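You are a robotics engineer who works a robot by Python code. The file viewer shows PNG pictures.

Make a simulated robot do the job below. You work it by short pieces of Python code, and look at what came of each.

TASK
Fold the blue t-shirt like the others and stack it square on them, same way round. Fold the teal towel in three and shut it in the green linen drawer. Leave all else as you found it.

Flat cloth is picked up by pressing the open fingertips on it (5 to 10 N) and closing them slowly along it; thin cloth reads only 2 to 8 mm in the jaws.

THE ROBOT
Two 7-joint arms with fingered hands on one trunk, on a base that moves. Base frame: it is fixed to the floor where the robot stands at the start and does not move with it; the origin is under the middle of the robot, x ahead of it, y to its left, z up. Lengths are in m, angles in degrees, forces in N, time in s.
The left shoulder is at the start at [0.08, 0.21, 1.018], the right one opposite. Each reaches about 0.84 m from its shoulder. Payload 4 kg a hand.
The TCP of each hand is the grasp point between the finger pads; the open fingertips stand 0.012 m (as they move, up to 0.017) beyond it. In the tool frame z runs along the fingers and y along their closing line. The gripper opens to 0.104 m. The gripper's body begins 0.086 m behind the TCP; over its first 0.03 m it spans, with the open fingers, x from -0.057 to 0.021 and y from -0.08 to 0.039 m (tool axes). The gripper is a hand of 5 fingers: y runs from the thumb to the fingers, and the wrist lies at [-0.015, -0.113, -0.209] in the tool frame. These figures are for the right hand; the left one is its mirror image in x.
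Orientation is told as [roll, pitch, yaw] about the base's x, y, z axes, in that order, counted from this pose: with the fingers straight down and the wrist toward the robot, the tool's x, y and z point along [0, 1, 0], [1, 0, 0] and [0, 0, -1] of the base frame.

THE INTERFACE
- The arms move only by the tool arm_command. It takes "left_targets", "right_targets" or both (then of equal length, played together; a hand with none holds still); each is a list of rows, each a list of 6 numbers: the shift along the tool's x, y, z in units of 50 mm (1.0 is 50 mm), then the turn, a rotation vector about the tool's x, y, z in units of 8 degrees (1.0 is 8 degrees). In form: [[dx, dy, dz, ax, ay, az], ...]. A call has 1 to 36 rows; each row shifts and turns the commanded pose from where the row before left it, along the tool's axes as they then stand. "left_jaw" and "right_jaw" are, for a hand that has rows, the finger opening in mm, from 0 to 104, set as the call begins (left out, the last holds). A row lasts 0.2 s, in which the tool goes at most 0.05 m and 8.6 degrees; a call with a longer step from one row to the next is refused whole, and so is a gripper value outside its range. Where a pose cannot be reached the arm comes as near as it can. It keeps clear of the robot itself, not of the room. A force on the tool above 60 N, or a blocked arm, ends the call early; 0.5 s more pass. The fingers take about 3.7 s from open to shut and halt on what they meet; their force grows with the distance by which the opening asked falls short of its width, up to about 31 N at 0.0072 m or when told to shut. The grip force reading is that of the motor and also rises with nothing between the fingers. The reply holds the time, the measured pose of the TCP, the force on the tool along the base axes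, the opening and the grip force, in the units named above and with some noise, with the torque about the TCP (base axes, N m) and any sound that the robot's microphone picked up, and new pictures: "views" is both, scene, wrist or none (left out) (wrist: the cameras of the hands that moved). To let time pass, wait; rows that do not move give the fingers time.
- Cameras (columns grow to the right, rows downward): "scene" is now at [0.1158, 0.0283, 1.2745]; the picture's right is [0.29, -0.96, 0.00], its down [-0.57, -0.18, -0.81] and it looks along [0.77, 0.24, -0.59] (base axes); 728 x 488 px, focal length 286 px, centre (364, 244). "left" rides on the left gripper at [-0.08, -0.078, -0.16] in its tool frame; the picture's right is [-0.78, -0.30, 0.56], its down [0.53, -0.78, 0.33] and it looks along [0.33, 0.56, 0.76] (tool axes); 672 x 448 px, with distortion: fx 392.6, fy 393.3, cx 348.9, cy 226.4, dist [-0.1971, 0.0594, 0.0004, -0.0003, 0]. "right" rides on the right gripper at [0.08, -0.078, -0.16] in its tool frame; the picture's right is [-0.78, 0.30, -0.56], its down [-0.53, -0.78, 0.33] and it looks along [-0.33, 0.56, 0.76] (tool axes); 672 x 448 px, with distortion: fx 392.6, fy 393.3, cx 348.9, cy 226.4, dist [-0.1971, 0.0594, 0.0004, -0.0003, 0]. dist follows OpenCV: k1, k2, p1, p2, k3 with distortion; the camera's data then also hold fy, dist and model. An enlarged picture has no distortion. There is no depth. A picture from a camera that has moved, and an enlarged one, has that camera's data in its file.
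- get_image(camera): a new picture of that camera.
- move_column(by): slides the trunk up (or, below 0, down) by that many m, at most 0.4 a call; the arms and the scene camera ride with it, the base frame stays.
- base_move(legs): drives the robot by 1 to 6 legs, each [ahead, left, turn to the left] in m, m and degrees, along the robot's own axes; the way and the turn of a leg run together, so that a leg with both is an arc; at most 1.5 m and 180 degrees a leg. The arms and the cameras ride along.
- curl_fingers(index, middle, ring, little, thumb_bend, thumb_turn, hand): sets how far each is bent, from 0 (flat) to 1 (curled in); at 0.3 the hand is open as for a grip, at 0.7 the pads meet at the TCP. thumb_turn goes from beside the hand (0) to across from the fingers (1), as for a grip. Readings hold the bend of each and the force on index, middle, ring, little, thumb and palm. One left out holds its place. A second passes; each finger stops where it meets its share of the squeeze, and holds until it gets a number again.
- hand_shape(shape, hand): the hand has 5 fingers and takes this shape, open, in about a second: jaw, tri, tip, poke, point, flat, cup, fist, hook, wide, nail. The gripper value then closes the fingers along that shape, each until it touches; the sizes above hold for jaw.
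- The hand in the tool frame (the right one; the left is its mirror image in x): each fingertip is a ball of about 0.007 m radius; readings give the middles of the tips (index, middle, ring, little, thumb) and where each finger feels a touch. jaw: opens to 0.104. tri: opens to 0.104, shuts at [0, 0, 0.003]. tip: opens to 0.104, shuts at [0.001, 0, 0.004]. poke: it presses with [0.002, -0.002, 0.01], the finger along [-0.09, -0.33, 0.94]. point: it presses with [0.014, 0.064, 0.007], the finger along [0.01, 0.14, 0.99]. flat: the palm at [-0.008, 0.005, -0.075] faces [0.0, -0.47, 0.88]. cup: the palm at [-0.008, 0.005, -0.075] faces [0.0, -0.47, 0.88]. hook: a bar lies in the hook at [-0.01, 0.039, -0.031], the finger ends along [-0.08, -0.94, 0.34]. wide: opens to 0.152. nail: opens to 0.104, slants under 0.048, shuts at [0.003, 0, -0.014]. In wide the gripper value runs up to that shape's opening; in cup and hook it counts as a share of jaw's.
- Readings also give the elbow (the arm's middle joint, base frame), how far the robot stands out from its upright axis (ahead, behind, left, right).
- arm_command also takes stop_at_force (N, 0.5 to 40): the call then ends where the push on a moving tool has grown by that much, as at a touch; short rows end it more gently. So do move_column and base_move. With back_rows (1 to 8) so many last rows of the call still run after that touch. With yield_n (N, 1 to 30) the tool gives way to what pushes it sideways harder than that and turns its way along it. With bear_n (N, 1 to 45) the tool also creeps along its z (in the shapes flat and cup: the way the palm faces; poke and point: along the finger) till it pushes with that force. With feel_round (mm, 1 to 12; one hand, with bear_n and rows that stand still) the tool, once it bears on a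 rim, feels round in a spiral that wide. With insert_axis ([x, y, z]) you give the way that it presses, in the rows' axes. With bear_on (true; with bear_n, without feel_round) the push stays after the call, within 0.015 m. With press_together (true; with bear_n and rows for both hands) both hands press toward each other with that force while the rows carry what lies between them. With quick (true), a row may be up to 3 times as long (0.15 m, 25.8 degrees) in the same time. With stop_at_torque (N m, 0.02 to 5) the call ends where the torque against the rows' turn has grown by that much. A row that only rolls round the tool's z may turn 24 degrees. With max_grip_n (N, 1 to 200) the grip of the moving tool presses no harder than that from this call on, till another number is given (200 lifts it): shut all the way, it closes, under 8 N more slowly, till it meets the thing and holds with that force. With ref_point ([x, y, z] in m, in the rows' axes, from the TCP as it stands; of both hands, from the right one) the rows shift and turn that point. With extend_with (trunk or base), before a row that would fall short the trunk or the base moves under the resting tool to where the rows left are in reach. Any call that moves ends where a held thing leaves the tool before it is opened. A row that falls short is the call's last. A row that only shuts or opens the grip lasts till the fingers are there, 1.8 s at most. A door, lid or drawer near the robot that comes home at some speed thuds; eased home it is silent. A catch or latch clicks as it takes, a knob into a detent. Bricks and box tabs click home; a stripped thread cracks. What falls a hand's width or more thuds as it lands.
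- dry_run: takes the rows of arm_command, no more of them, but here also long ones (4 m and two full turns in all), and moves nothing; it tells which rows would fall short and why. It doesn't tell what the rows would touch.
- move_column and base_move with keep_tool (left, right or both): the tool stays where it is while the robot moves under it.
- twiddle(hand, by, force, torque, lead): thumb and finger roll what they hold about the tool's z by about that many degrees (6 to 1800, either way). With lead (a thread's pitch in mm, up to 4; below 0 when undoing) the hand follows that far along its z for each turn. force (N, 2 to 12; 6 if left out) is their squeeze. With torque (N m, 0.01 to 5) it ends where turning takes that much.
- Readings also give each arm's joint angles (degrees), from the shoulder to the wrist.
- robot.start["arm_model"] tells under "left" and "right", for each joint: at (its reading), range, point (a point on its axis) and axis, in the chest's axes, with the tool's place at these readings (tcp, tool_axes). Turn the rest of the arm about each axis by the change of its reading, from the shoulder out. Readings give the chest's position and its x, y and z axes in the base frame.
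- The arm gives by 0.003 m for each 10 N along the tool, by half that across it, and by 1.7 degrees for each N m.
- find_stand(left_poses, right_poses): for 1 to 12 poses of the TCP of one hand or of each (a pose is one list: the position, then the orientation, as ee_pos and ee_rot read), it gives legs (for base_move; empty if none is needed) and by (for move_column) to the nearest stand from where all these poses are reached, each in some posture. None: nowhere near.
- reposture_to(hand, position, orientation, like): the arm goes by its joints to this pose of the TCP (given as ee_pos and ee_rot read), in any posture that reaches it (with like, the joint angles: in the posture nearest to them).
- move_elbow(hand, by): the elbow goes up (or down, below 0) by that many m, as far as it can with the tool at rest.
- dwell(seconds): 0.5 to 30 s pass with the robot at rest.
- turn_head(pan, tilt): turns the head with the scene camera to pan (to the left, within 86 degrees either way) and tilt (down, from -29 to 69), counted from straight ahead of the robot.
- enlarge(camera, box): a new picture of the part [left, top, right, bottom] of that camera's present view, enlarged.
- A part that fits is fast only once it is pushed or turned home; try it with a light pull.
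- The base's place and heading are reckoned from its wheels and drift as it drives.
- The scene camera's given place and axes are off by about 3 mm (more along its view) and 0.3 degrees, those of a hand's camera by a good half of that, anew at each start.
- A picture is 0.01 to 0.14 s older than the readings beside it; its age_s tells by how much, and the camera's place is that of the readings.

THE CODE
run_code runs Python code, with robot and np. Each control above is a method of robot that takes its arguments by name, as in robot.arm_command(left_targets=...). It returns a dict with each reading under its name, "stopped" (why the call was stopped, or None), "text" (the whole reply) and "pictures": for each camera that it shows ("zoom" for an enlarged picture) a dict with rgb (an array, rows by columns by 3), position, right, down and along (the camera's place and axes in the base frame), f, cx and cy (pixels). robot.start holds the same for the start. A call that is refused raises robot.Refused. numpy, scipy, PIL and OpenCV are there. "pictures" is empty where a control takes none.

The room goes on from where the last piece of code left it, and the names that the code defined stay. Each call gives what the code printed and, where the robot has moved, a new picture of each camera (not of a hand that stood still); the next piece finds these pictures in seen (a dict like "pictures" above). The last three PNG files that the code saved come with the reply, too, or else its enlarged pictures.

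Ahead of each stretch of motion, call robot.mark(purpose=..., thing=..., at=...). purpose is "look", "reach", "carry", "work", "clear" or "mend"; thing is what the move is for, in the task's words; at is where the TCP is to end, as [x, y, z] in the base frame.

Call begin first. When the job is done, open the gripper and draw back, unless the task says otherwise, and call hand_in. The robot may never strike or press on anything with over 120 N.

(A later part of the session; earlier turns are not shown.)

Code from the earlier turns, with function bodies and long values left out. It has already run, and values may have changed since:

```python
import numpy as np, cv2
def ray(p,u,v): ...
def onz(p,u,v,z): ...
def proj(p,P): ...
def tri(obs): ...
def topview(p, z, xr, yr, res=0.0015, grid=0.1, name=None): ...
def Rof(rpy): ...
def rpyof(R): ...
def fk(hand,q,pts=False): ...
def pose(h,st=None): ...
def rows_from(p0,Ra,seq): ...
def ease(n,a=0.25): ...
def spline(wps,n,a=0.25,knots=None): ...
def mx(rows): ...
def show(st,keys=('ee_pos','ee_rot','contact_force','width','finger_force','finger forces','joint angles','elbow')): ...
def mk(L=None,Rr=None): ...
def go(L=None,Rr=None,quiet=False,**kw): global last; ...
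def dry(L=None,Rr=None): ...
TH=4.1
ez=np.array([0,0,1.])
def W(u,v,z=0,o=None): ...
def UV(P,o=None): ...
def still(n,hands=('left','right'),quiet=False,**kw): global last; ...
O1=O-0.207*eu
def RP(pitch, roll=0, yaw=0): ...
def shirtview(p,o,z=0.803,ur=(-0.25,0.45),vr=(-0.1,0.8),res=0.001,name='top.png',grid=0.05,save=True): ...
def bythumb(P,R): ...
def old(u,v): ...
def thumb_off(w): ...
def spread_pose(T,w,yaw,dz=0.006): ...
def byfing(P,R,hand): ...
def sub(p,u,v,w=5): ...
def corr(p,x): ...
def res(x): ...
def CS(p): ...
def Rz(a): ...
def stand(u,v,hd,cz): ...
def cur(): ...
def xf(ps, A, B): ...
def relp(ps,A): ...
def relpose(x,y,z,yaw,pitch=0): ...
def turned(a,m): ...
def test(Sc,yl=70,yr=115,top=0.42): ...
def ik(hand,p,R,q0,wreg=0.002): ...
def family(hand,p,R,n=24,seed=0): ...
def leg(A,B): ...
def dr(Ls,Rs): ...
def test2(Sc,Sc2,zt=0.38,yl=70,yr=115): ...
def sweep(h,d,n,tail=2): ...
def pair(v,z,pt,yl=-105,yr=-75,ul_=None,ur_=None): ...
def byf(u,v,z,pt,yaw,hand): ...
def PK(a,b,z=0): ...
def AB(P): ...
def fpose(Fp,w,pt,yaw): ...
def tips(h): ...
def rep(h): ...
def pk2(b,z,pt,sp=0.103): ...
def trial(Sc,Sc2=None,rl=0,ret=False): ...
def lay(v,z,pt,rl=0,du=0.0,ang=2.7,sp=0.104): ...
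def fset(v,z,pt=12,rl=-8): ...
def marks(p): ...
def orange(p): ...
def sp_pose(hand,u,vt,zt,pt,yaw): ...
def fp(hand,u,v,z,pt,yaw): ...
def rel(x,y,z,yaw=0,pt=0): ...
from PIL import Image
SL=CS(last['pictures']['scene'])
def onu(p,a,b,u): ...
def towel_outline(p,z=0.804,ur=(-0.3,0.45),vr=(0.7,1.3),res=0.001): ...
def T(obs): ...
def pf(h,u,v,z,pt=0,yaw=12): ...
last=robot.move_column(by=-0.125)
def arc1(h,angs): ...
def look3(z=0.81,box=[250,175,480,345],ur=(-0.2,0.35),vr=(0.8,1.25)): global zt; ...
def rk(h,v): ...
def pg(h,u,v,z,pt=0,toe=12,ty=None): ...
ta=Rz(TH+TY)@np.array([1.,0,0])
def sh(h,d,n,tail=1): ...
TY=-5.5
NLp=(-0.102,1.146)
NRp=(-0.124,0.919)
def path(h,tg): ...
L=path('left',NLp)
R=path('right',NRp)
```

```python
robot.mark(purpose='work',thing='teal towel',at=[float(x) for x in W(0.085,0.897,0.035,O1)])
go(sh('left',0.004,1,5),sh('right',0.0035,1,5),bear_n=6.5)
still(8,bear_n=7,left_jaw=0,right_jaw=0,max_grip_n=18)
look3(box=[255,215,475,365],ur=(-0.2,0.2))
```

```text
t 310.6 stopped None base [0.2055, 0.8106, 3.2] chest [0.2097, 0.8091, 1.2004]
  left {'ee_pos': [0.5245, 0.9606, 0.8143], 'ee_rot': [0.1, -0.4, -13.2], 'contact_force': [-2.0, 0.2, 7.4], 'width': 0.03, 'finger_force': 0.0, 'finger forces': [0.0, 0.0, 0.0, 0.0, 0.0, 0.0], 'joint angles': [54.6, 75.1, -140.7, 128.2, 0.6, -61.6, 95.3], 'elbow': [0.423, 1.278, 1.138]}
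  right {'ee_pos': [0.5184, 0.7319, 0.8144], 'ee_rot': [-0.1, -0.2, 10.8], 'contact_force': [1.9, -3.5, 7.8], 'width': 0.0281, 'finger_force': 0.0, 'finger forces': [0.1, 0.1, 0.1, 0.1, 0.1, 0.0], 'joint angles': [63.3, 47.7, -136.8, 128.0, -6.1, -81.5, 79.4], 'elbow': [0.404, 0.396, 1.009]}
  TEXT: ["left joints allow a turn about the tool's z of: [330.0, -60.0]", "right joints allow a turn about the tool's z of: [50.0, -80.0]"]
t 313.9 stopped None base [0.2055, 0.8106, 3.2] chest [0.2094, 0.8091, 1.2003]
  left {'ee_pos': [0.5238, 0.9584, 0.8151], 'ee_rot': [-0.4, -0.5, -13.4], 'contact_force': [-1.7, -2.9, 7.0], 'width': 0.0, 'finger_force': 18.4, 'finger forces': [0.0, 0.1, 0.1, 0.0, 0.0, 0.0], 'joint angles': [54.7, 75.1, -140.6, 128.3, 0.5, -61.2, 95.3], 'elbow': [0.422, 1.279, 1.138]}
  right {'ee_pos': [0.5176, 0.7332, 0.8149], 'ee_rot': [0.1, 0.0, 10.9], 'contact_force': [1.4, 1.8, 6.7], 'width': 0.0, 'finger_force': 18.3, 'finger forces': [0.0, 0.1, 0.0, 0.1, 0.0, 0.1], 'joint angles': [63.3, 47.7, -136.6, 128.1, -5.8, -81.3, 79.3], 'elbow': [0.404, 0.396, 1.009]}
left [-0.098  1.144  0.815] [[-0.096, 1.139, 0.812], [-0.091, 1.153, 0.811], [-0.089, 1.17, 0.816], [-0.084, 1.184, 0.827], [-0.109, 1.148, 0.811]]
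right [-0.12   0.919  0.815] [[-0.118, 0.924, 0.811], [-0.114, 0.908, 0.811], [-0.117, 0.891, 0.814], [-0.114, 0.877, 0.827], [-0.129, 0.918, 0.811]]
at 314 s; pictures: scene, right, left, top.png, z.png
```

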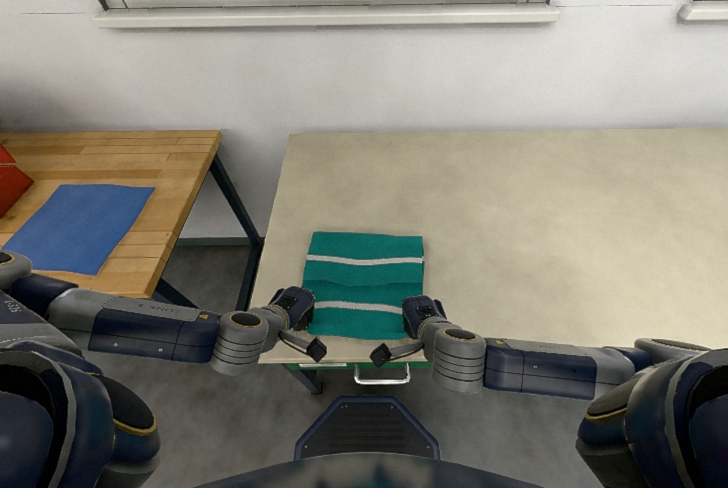

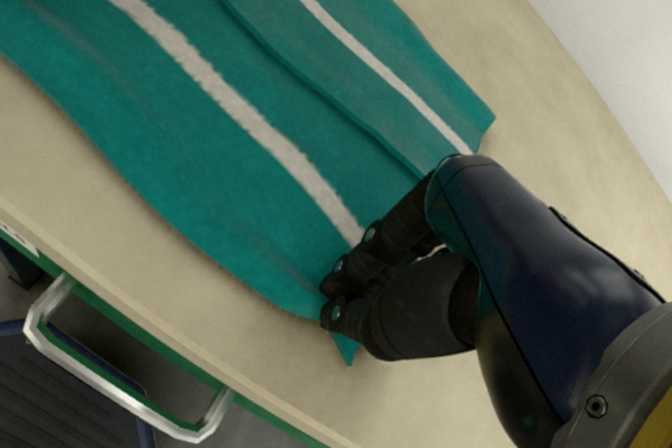

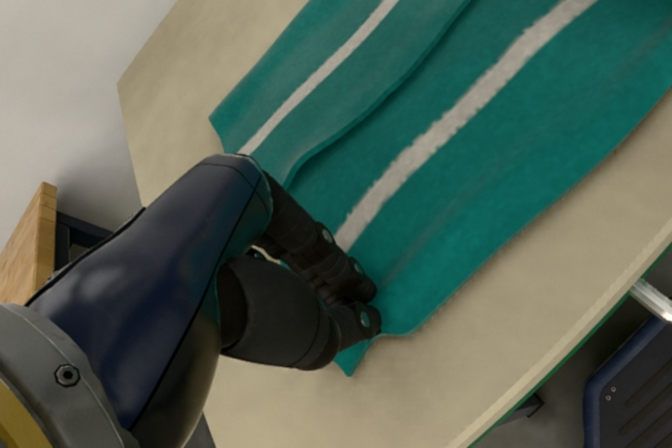

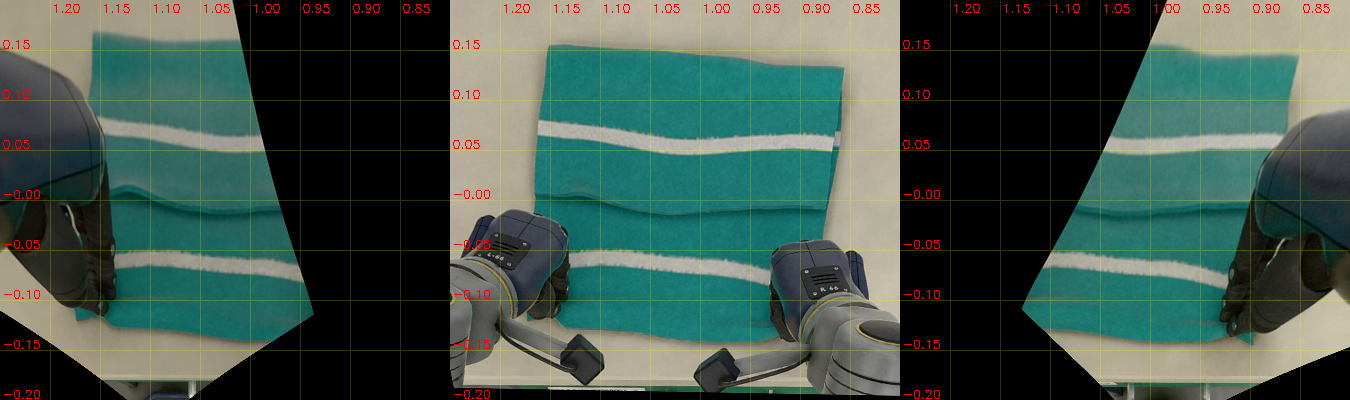

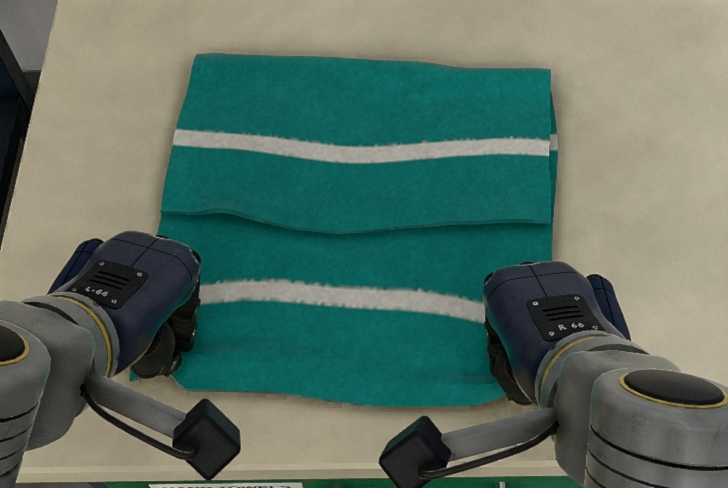

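```python
uv0={h:UV(pose(h)[0],O1) for h in ('left','right')}
uend={'left':0.074,'right':0.057}
def arc2(h,angs):
    u,v=uv0[h]; c=(u+uend[h])/2; r=c-u; out=[]
    for a in angs:
        t=np.radians(a); f=(1-np.cos(t))/2
        out.append(pg(h,c-r*np.cos(t),v-0.02*f,0.015+0.008*a/170+1.0*r*np.sin(t),pt=24*a/170))
    return out
an=[15,30,45,60,75]
L=spline([pose('left')]+arc2('left',an),6); R=spline([pose('right')]+arc2('right',an),6)
print(mx(rows_from(*pose('left'),L)))
go(L,R)
```

```text
(np.float64(0.02443557200033751), np.float64(2.357061558742747))
t 315.6 stopped None base [0.2055, 0.8106, 3.2] chest [0.2113, 0.8092, 1.2]
  left {'ee_pos': [0.588, 0.9559, 0.8978], 'ee_rot': [0.0, 11.0, -13.7], 'contact_force': [-2.0, -2.4, -2.0], 'width': 0.0, 'finger_force': 18.5, 'finger forces': [0.0, 0.1, 0.0, 0.0, 0.0, 0.0], 'joint angles': [44.0, 99.5, -115.4, 121.9, 56.2, -53.4, 75.3], 'elbow': [0.4639, 1.251, 1.258]}
  right {'ee_pos': [0.5834, 0.7296, 0.9014], 'ee_rot': [0.0, 10.8, 10.4], 'contact_force': [0.2, -0.1, -1.0], 'width': 0.0, 'finger_force': 18.1, 'finger forces': [0.1, 0.0, 0.0, 0.0, 0.0, 0.0], 'joint angles': [45.9, 49.0, -88.7, 124.4, 31.1, -99.4, 56.8], 'elbow': [0.453, 0.435, 1.003]}
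  TEXT: ["left joints allow a turn about the tool's z of: [0.0, -130.0]", "right joints allow a turn about the tool's z of: [100.0, -230.0]"]
at 316 s; pictures: scene, right, left
```

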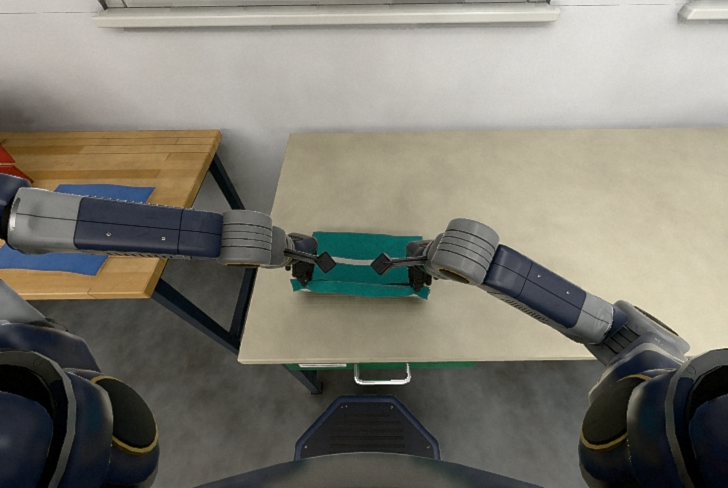

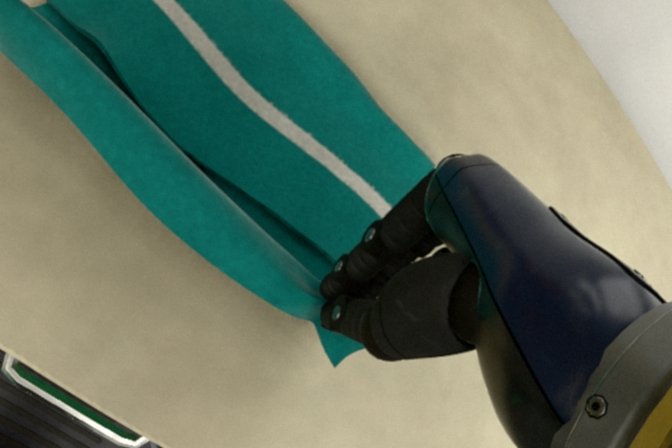

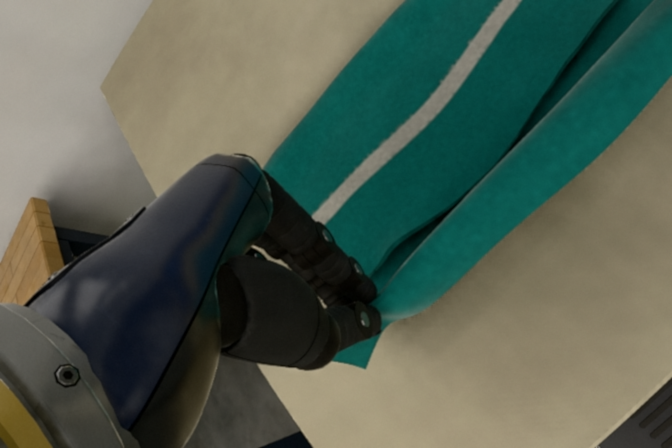

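```python
an=[95,115,135,155,170]
L=spline([pose('left')]+arc2('left',an),9); R=spline([pose('right')]+arc2('right',an),9)
print(mx(rows_from(*pose('left'),L)))
if dr(L,R):
    go(L,R); look3(z=0.815,box=[255,200,475,350],ur=(-0.15,0.25))
```

```text
(np.float64(0.020103768589551714), np.float64(1.917798269610983))
['every row is in reach']
t 318.1 stopped None base [0.2055, 0.8106, 3.2] chest [0.2124, 0.809, 1.2]
  left {'ee_pos': [0.6965, 0.9523, 0.8381], 'ee_rot': [0.3, 23.9, -12.7], 'contact_force': [-1.3, -2.3, -0.6], 'width': 0.0, 'finger_force': 17.9, 'finger forces': [0.1, 0.0, 0.0, 0.1, 0.1, 0.0], 'joint angles': [27.5, 90.6, -116.8, 83.0, 83.7, -53.7, 43.9], 'elbow': [0.526, 1.191, 1.212]}
  right {'ee_pos': [0.6952, 0.727, 0.839], 'ee_rot': [0.0, 24.1, 10.9], 'contact_force': [0.4, 0.9, 2.6], 'width': 0.0, 'finger_force': 17.6, 'finger forces': [0.0, 0.1, 0.1, 0.0, 0.1, 0.1], 'joint angles': [32.0, 54.6, -77.2, 86.5, 45.0, -88.2, 39.4], 'elbow': [0.503, 0.47, 1.023]}
  TEXT: ["left joints allow a turn about the tool's z of: [100.0, -120.0]", "right joints allow a turn about the tool's z of: [110.0, -120.0]"]
left [0.074 1.125 0.838] [[0.074, 1.122, 0.833], [0.079, 1.135, 0.832], [0.083, 1.152, 0.839], [0.092, 1.165, 0.849], [0.062, 1.13, 0.839]]
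right [0.056 0.901 0.839] [[0.057, 0.905, 0.834], [0.061, 0.889, 0.833], [0.059, 0.872, 0.838], [0.068, 0.859, 0.849], [0.048, 0.898, 0.839]]
at 318 s; pictures: scene, right, left, top.png, z.png
```

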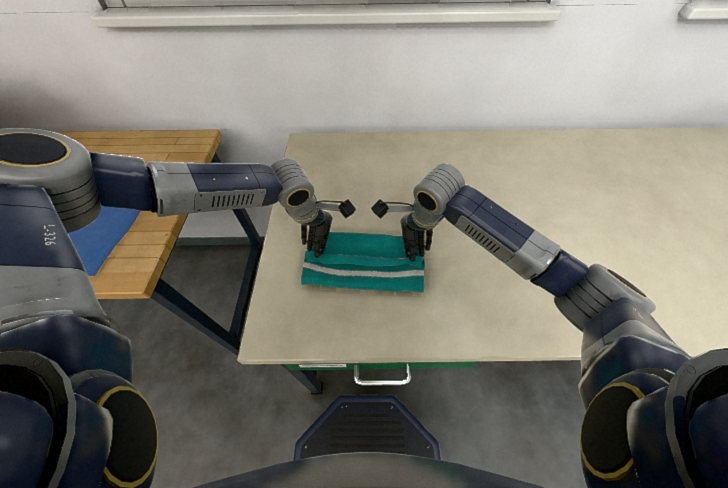

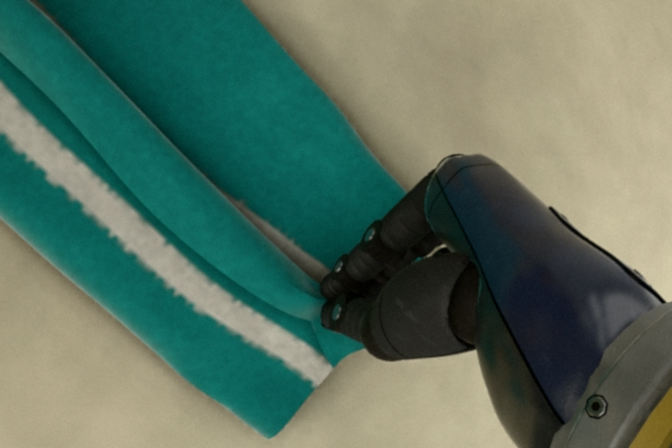

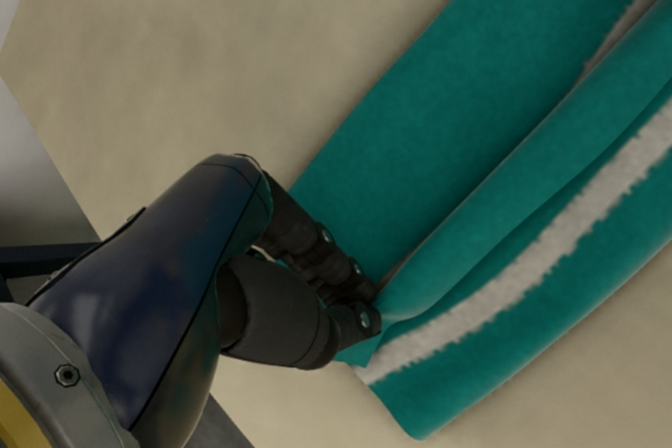

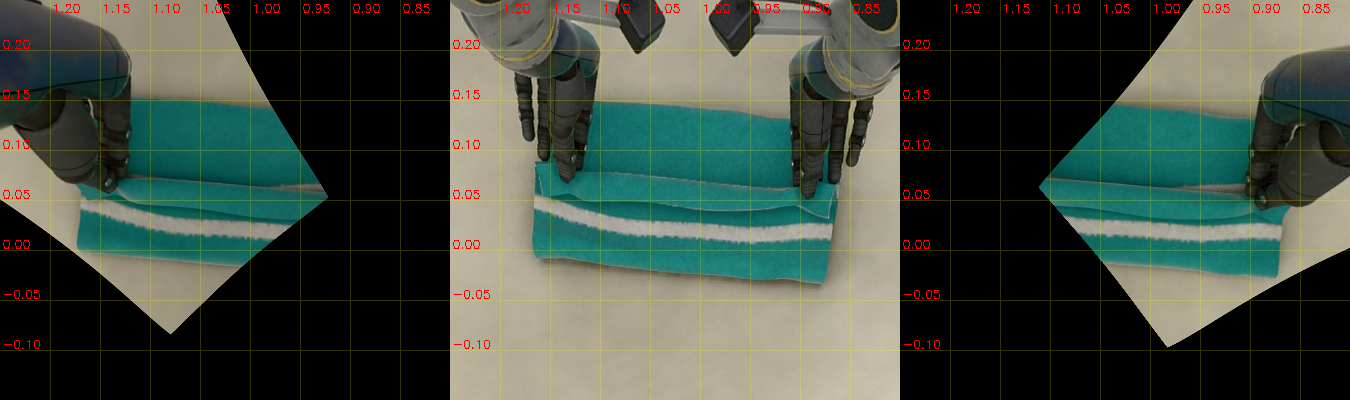

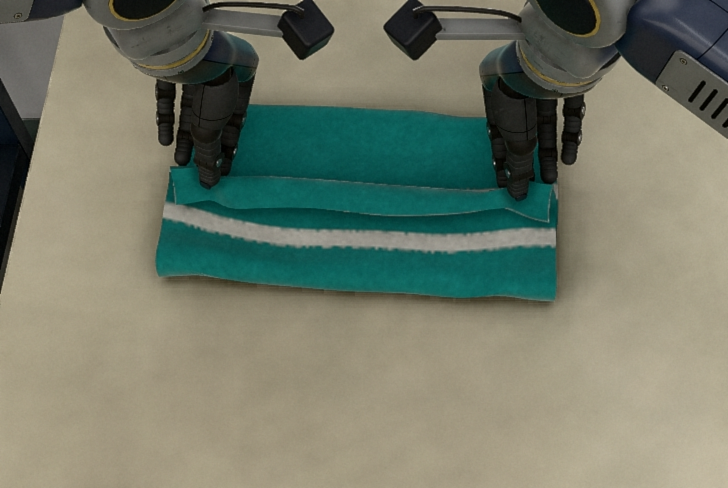

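```python
uv1={h:UV(pose(h)[0],O1) for h in ('left','right')}
def p2(h,du,z,pt): return pg(h,uv1[h][0]+du,uv1[h][1]-0.096*du,z,pt)
go(spline([pose('left'),p2('left',0.014,0.038,18)],3),spline([pose('right'),p2('right',0.015,0.038,18)],3),quiet=True)
def rk(h): return [pose(h),p2(h,0.001,0.037,4),p2(h,0.004,0.0285,-6),p2(h,0.04,0.0275,-6),p2(h,0.072,0.028,-6),p2(h,0.092,0.04,-5)]
kn=[0,2.4,4.2,6.4,8.4,10]
L=spline(rk('left'),15,a=0.15,knots=kn); R=spline(rk('right'),15,a=0.15,knots=kn)
print(mx(rows_from(*pose('left'),L)))
if dr(L,R):
    go(L,R,left_jaw=34,right_jaw=34); look3(z=0.817,box=[255,190,475,340],ur=(-0.15,0.3))
```

```text
TEXT: ["left joints allow a turn about the tool's z of: [110.0, -130.0]", "right joints allow a turn about the tool's z of: [120.0, -130.0]"]
(np.float64(0.015606470938260501), np.float64(4.425526548342645))
['every row is in reach']
t 322.6 stopped None base [0.2055, 0.8106, 3.2] chest [0.2121, 0.8091, 1.1995]
  left {'ee_pos': [0.7896, 0.9499, 0.84], 'ee_rot': [0.3, -5.0, -13.7], 'contact_force': [-2.8, -0.2, -2.3], 'width': 0.035, 'finger_force': 0.1, 'finger forces': [0.0, 0.0, 0.0, 0.0, 0.0, 0.0], 'joint angles': [31.6, 86.2, -119.8, 84.3, 41.5, -33.7, 71.3], 'elbow': [0.5131, 1.208, 1.189]}
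  right {'ee_pos': [0.788, 0.7233, 0.8394], 'ee_rot': [-0.2, -5.1, 10.7], 'contact_force': [0.8, -3.6, -2.3], 'width': 0.0346, 'finger_force': 0.0, 'finger forces': [0.1, 0.0, 0.1, 0.0, 0.0, 0.1], 'joint angles': [40.0, 50.7, -84.5, 88.8, 22.0, -61.2, 44.7], 'elbow': [0.473, 0.449, 1.008]}
  TEXT: ["left joints allow a turn about the tool's z of: [20.0, -140.0]", "right joints allow a turn about the tool's z of: [150.0, -140.0]"]
left [0.166 1.116 0.84 ] [[0.187, 1.102, 0.838], [0.193, 1.119, 0.838], [0.198, 1.134, 0.842], [0.203, 1.149, 0.855], [0.143, 1.124, 0.835]]
right [0.149 0.89  0.839] [[0.172, 0.898, 0.837], [0.174, 0.881, 0.838], [0.176, 0.865, 0.841], [0.178, 0.85, 0.854], [0.124, 0.887, 0.834]]
at 323 s; pictures: scene, right, left, top.png, z.png
```

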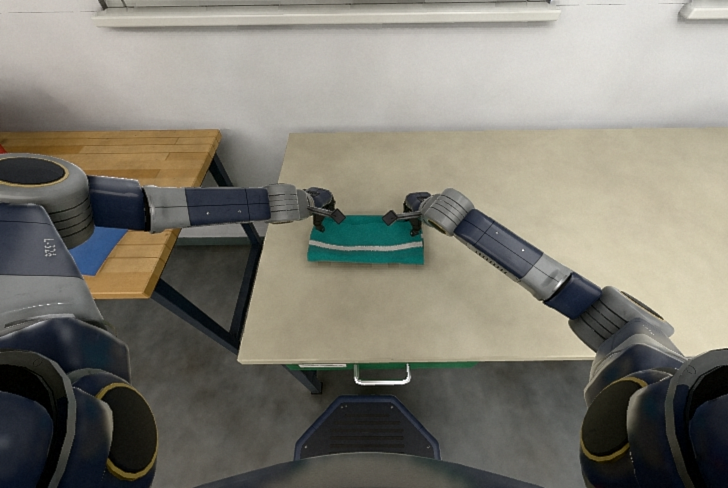

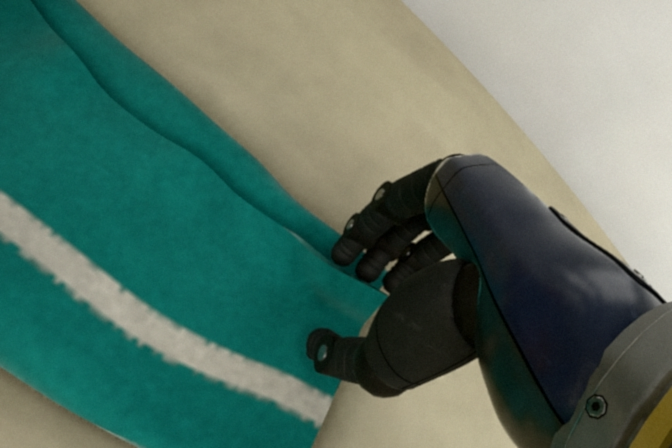

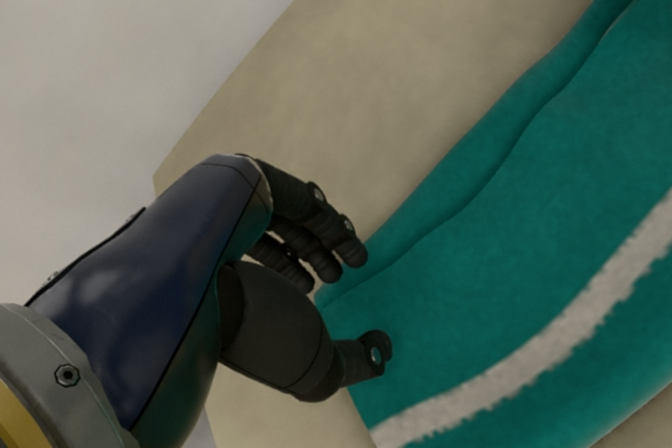

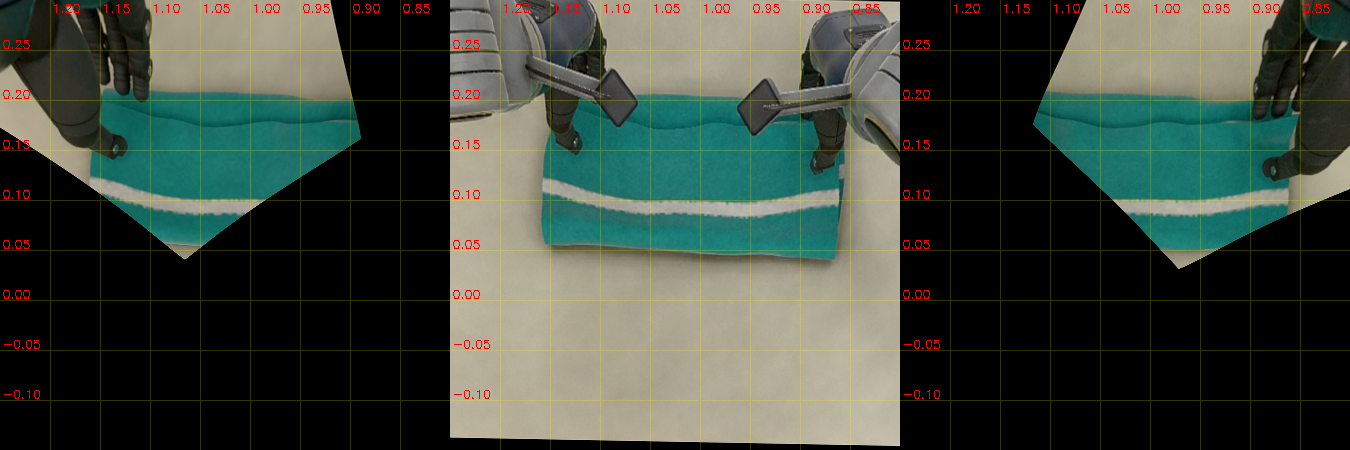

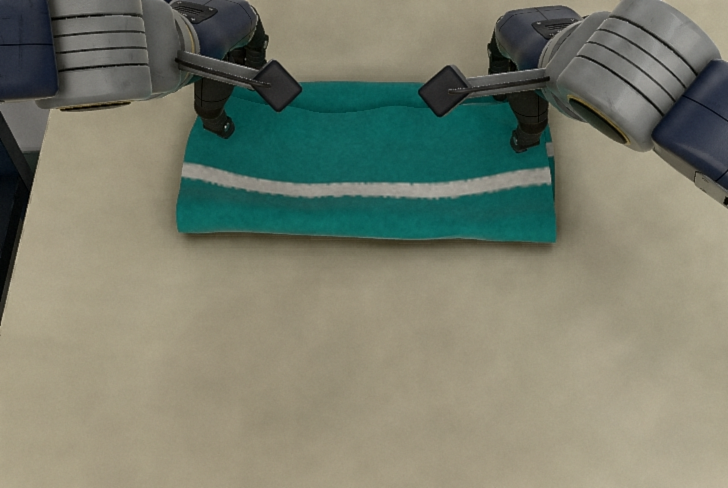

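```python
im=SL['rgb'].copy()
for u in (-0.7,-1.0,-1.3):
    for v in (0.6,0.8,1.0,1.2,1.4):
        for z,c in ((0,(255,0,0)),(0.5,(255,255,0))):
            q=proj(SL,np.array([W(u,v,z-0.8,O1)]))[0]; cv2.circle(im,(int(q[0]),int(q[1])),2,c,-1)
Image.fromarray(im).resize((1092,732)).save('s.png')
def pp(h,u,v,z,pt,ty): return pg(h,u,v,z,pt,12,ty)
def push(h,u0,v0,ue,ve): return [pose(h),pp(h,u0-0.004,v0,0.042,10,-4),pp(h,u0,v0,0.0255,18,-3),pp(h,u0-0.03,v0,0.0245,18,-3),pp(h,(u0+ue)/2,(v0+ve)/2,0.0245,18,-1),pp(h,ue,ve,0.0245,18,0)]
kn=[0,3,6,9,15,23]
L=spline(push('left',0.194,1.113,-0.068,1.113),26,a=0.12,knots=kn); R=spline(push('right',0.182,0.903,-0.069,0.903),26,a=0.12,knots=kn)
print(mx(rows_from(*pose('left'),L)),mx(rows_from(*pose('right'),R)))
if dr(L,R):
    robot.mark(purpose='carry',thing='teal towel',at=[float(x) for x in R[-1][0]])
    go(L,R,left_jaw=50,right_jaw=50); look3(z=0.817,box=[245,260,485,420],ur=(-0.28,0.1))
```

```text
(np.float64(0.018072540948882335), np.float64(4.952610312341143)) (np.float64(0.01694608401064191), np.float64(4.970105467691916))
['every row is in reach']
t 328.2 stopped None base [0.2055, 0.8106, 3.2] chest [0.2114, 0.8088, 1.2007]
  left {'ee_pos': [0.5558, 0.93, 0.8242], 'ee_rot': [-0.2, 18.2, -7.9], 'contact_force': [-0.7, 0.7, -1.6], 'width': 0.049, 'finger_force': 0.1, 'finger forces': [0.1, 0.0, 0.1, 0.1, 0.0, 0.1], 'joint angles': [30.6, 92.2, -127.7, 115.8, 50.5, -53.7, 92.0], 'elbow': [0.517, 1.203, 1.224]}
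  right {'ee_pos': [0.5706, 0.7207, 0.8245], 'ee_rot': [0.3, 18.1, 16.2], 'contact_force': [0.9, -2.3, -0.1], 'width': 0.0486, 'finger_force': 0.1, 'finger forces': [0.0, 0.1, 0.1, 0.1, 0.0, 0.1], 'joint angles': [54.6, 45.7, -101.8, 115.7, 31.2, -87.0, 48.1], 'elbow': [0.421, 0.421, 0.994]}
  TEXT: ["left joints allow a turn about the tool's z of: [30.0, -110.0]", "right joints allow a turn about the tool's z of: [40.0, -220.0]"]
left [-0.068  1.113  0.824] [[-0.04, 1.101, 0.81], [-0.037, 1.118, 0.81], [-0.033, 1.134, 0.814], [-0.024, 1.147, 0.825], [-0.099, 1.12, 0.831]]
right [-0.069  0.903  0.824] [[-0.042, 0.916, 0.811], [-0.037, 0.898, 0.811], [-0.033, 0.883, 0.814], [-0.024, 0.869, 0.825], [-0.101, 0.896, 0.833]]
at 328 s; pictures: scene, right, left, s.png, top.png, z.png
```

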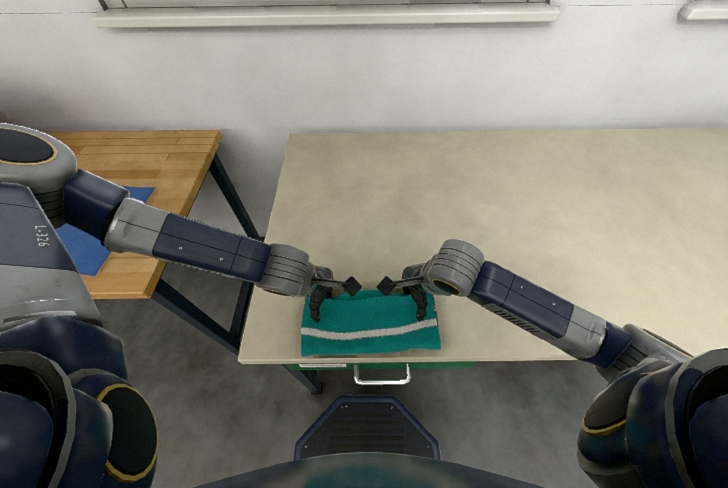

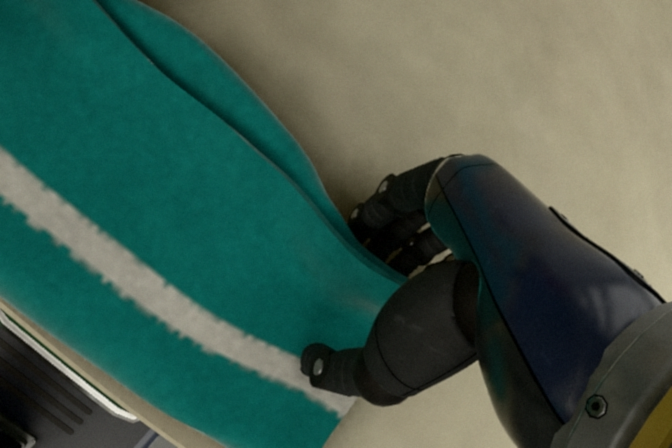

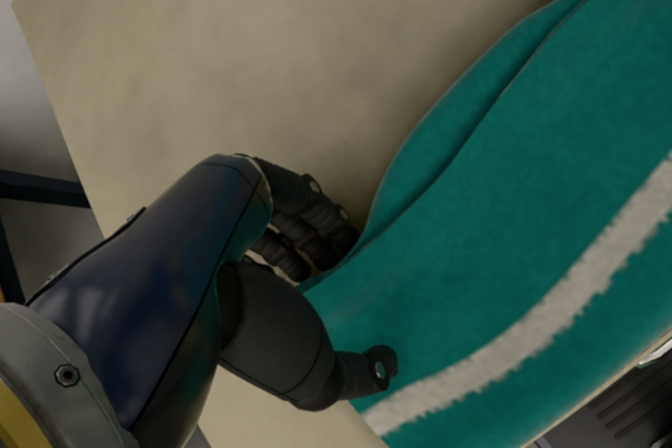

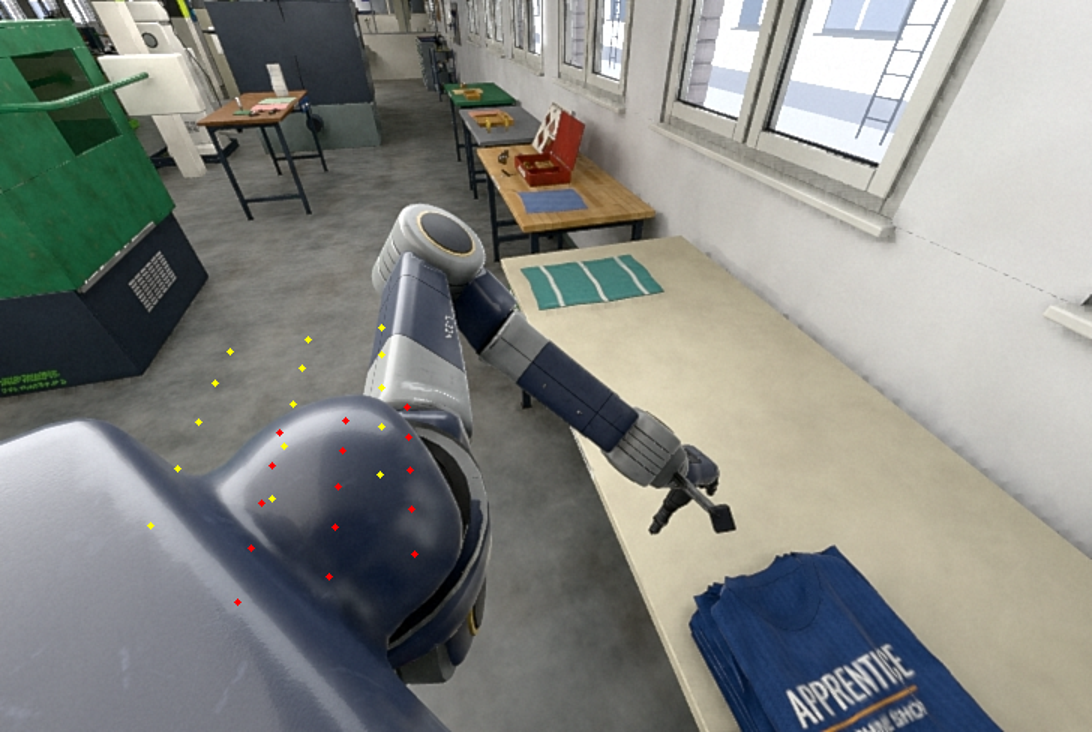

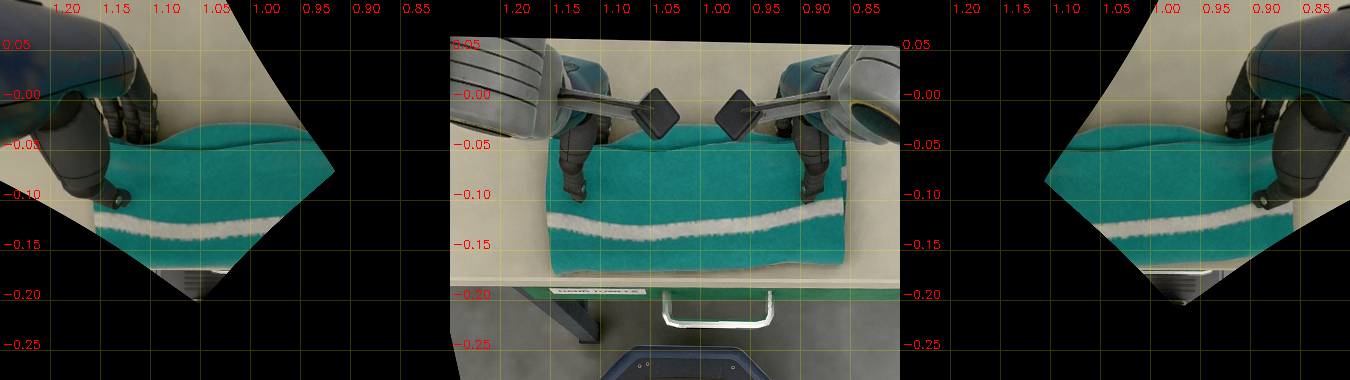

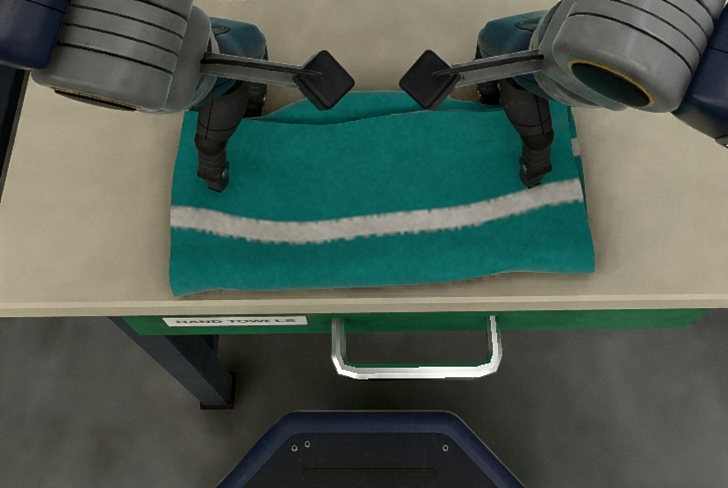

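```python
robot.mark(purpose='carry',thing='teal towel',at=[float(x) for x in W(-0.114,0.903,0.0245,O1)])
L=spline([pose('left'),pp('left',-0.106,1.113,0.0245,18,0)],6); R=spline([pose('right'),pp('right',-0.114,0.903,0.0245,18,0)],6)
if dr(L,R):
    go(L,R,quiet=True)
    robot.mark(purpose='clear',thing='teal towel',at=[float(x) for x in W(-0.09,0.85,0.09,O1)])
    L=spline([pose('left'),pp('left',-0.092,1.113,0.030,17,0),pp('left',-0.085,1.12,0.06,10,0),pp('left',-0.09,1.17,0.11,0,0)],8,knots=[0,2,4,8])
    R=spline([pose('right'),pp('right',-0.100,0.903,0.030,17,0),pp('right',-0.092,0.895,0.06,10,0),pp('right',-0.09,0.84,0.11,0,0)],8,knots=[0,2,4,8])
    if dr(L,R): go(L,R)
    look3(z=0.815,box=[245,260,485,420],ur=(-0.28,0.1))
```

```text
['every row is in reach']
  TEXT: ["left joints allow a turn about the tool's z of: [40.0, -100.0]", "right joints allow a turn about the tool's z of: [30.0, -230.0]"]
['every row is in reach']
t 332.1 stopped None base [0.2055, 0.8106, 3.2] chest [0.2104, 0.8089, 1.1997]
  left {'ee_pos': [0.5305, 0.9851, 0.9107], 'ee_rot': [0.1, 0.3, -7.9], 'contact_force': [-1.0, -0.6, -1.1], 'width': 0.049, 'finger_force': 0.0, 'finger forces': [0.0, 0.1, 0.0, 0.0, 0.0, 0.0], 'joint angles': [54.5, 100.1, -125.8, 140.9, 24.3, -59.7, 100.5], 'elbow': [0.42, 1.279, 1.264]}
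  right {'ee_pos': [0.5534, 0.6555, 0.9105], 'ee_rot': [0.1, 0.0, 16.0], 'contact_force': [1.1, -0.5, -0.6], 'width': 0.0486, 'finger_force': 0.0, 'finger forces': [0.1, 0.0, 0.1, 0.0, 0.1, 0.0], 'joint angles': [84.3, 57.5, -111.7, 140.1, 27.1, -75.8, 45.8], 'elbow': [0.321, 0.347, 1.045]}
  TEXT: ["left joints allow a turn about the tool's z of: [0.0, -80.0]", "right joints allow a turn about the tool's z of: [30.0, -240.0]"]
left [-0.09   1.17   0.911] [[-0.059, 1.157, 0.907], [-0.056, 1.174, 0.906], [-0.053, 1.191, 0.91], [-0.047, 1.204, 0.923], [-0.121, 1.177, 0.907]]
right [-0.09   0.839  0.91 ] [[-0.061, 0.852, 0.906], [-0.057, 0.835, 0.907], [-0.053, 0.819, 0.91], [-0.048, 0.805, 0.923], [-0.124, 0.832, 0.908]]
at 332 s; pictures: scene, right, left, top.png, z.png
```

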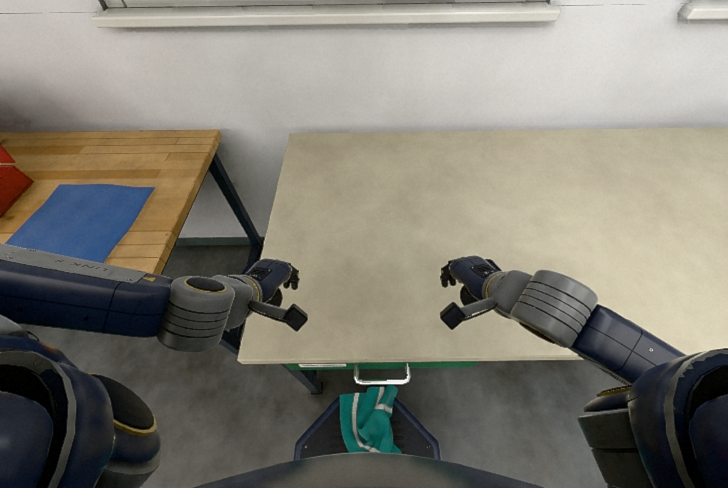

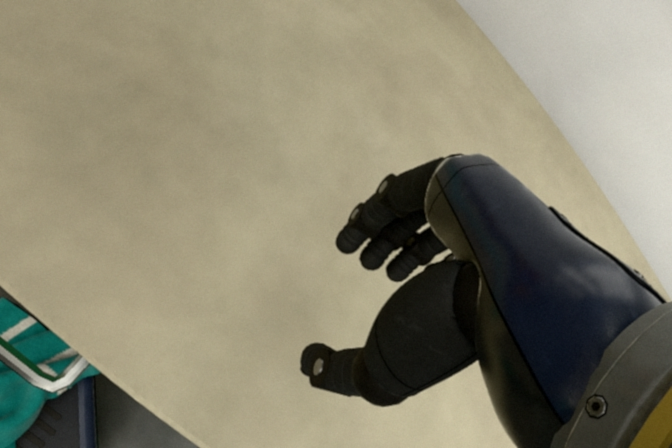

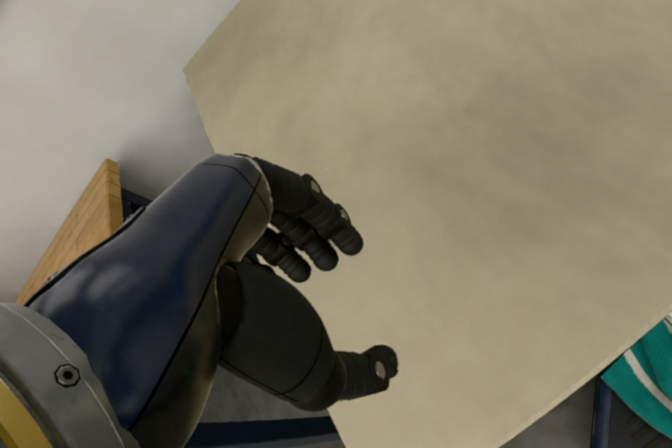

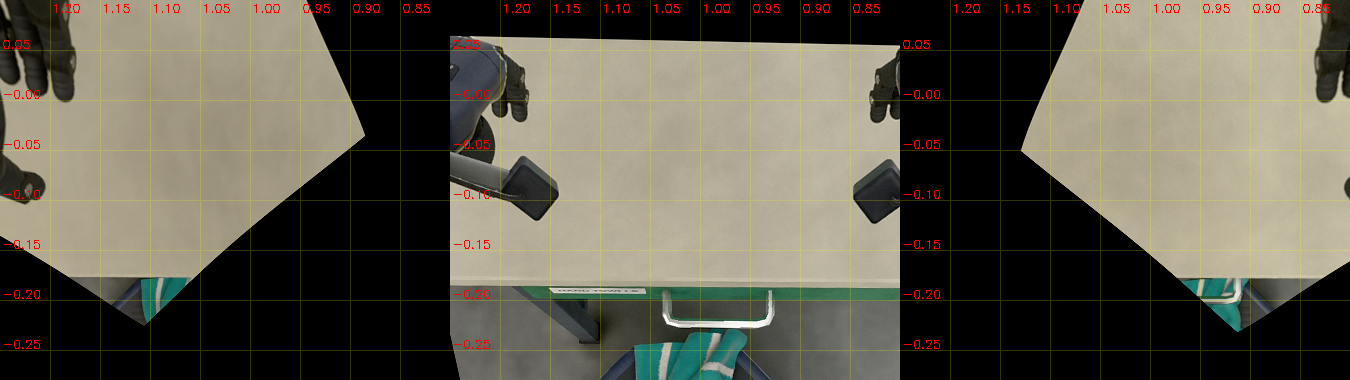

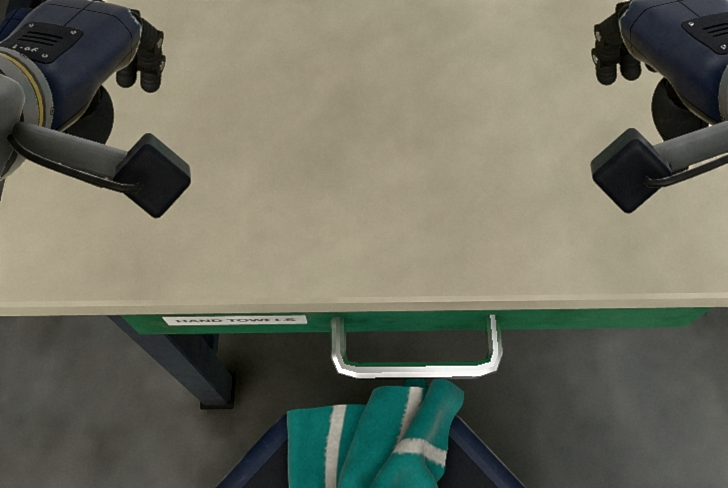

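```python
print(last['text'])
zb=CS(robot.enlarge(camera='scene',box=[290,370,450,477])['pictures']['zoom'])
Image.fromarray((255*(zb['rgb']/255.)**0.75).astype(np.uint8)).save('z.png')
```

```text
time: 332.1
left_ee_pos: [0.5305, 0.9851, 0.9107]
left_ee_rot: [0.1, 0.3, -7.9]
left_contact_force: [-1.0, -0.6, -1.1]
left_moment: [-0.11, -0.34, 0.06]
left_width: 0.049
left_finger_force: 0.0
left_shape: jaw
left_bend: [0.51, 0.51, 0.51, 0.51, 0.52, 1.0]
left_finger forces: [0.0, 0.1, 0.0, 0.0, 0.0, 0.0]
left_fingertips: [[-0.0061, 0.0329, 0.0037], [0.011, 0.0325, 0.0041], [0.0281, 0.0319, 0.0003], [0.0421, 0.0348, -0.0121], [0.0002, -0.0324, 0.0035]]
left_joint angles: [54.5, 100.1, -125.8, 140.9, 24.3, -59.7, 100.5]
left_elbow: [0.42, 1.279, 1.264]
right_ee_pos: [0.5534, 0.6555, 0.9105]
right_ee_rot: [0.1, 0.0, 16.0]
right_contact_force: [1.1, -0.5, -0.6]
right_moment: [0.21, 0.1, -0.05]
right_width: 0.0486
right_finger_force: 0.0
right_shape: jaw
right_bend: [0.51, 0.51, 0.51, 0.51, 0.52, 1.0]
right_finger forces: [0.1, 0.0, 0.1, 0.0, 0.1, 0.0]
right_fingertips: [[0.0064, 0.0318, 0.0041], [-0.0112, 0.0322, 0.0036], [-0.0276, 0.0321, 0.0], [-0.0428, 0.0346, -0.0124], [-0.0003, -0.0343, 0.0023]]
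right_joint angles: [84.3, 57.5, -111.7, 140.1, 27.1, -75.8, 45.8]
right_elbow: [0.321, 0.347, 1.045]
left joints allow a turn about the tool's z of: [0.0, -80.0]
right joints allow a turn about the tool's z of: [30.0, -240.0]
trunk travel left (down, up): [-0.575, 0.265]
robot x, y, heading: [0.2055, 0.8106, 3.2]
stands out: [0.4, 0.27, 0.53, 0.54]
chest position: [0.2104, 0.8089, 1.1997]
chest axes: [[0.9985, 0.0556, -0.0015], [-0.0556, 0.9985, 0.0], [0.0015, 0.0, 1.0]]
head pan, tilt: [0.0, 55.0]
at 332 s; pictures: z.png
```

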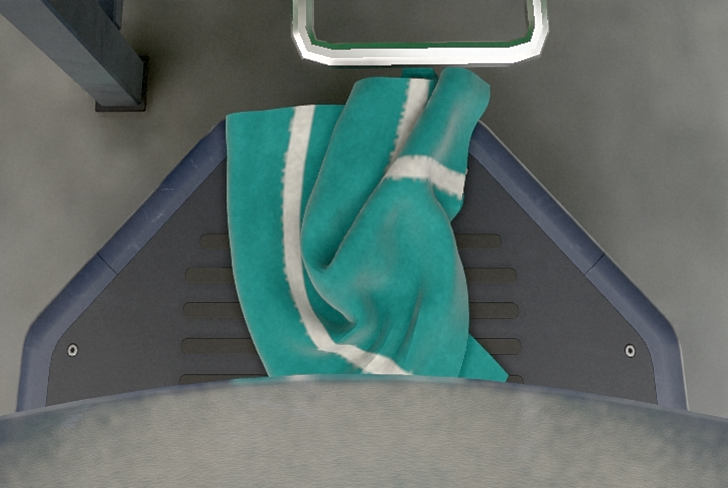

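```python
robot.mark(purpose='mend',thing='teal towel',at=[float(x) for x in pose('left')[0]-0.3*np.array([0.998,0.056,0])])
zb0=zb; C0=cur()
last=robot.base_move(legs=[[-0.30,0,0]],stop_at_force=35); show(last,keys=('ee_pos',)); print([l for l in last['text'].split('\n') if not l.startswith(('left','right'))])
zb=CS(robot.enlarge(camera='scene',box=[290,370,450,477])['pictures']['zoom'])
Image.fromarray((255*(zb['rgb']/255.)**0.75).astype(np.uint8)).save('z.png')
```

```text
t 339.3 stopped None base [-0.0878, 0.7931, 3.0] chest [-0.0874, 0.7936, 1.1996]
  left {'ee_pos': [0.2331, 0.9686, 0.9104]}
  right {'ee_pos': [0.2551, 0.6394, 0.9102]}
['time: 339.3', 'trunk travel left (down, up): [-0.575, 0.265]', 'robot x, y, heading: [-0.0878, 0.7931, 3.0]', 'stands out: [0.4, 0.27, 0.54, 0.54]', 'chest position: [-0.0874, 0.7936, 1.1996]', 'chest axes: [[0.9986, 0.0522, -0.0017], [-0.0522, 0.9986, 0.0], [0.0017, 0.0001, 1.0]]', 'head pan, tilt: [0.0, 55.0]']
at 339 s; pictures: scene, right, left, z.png
```

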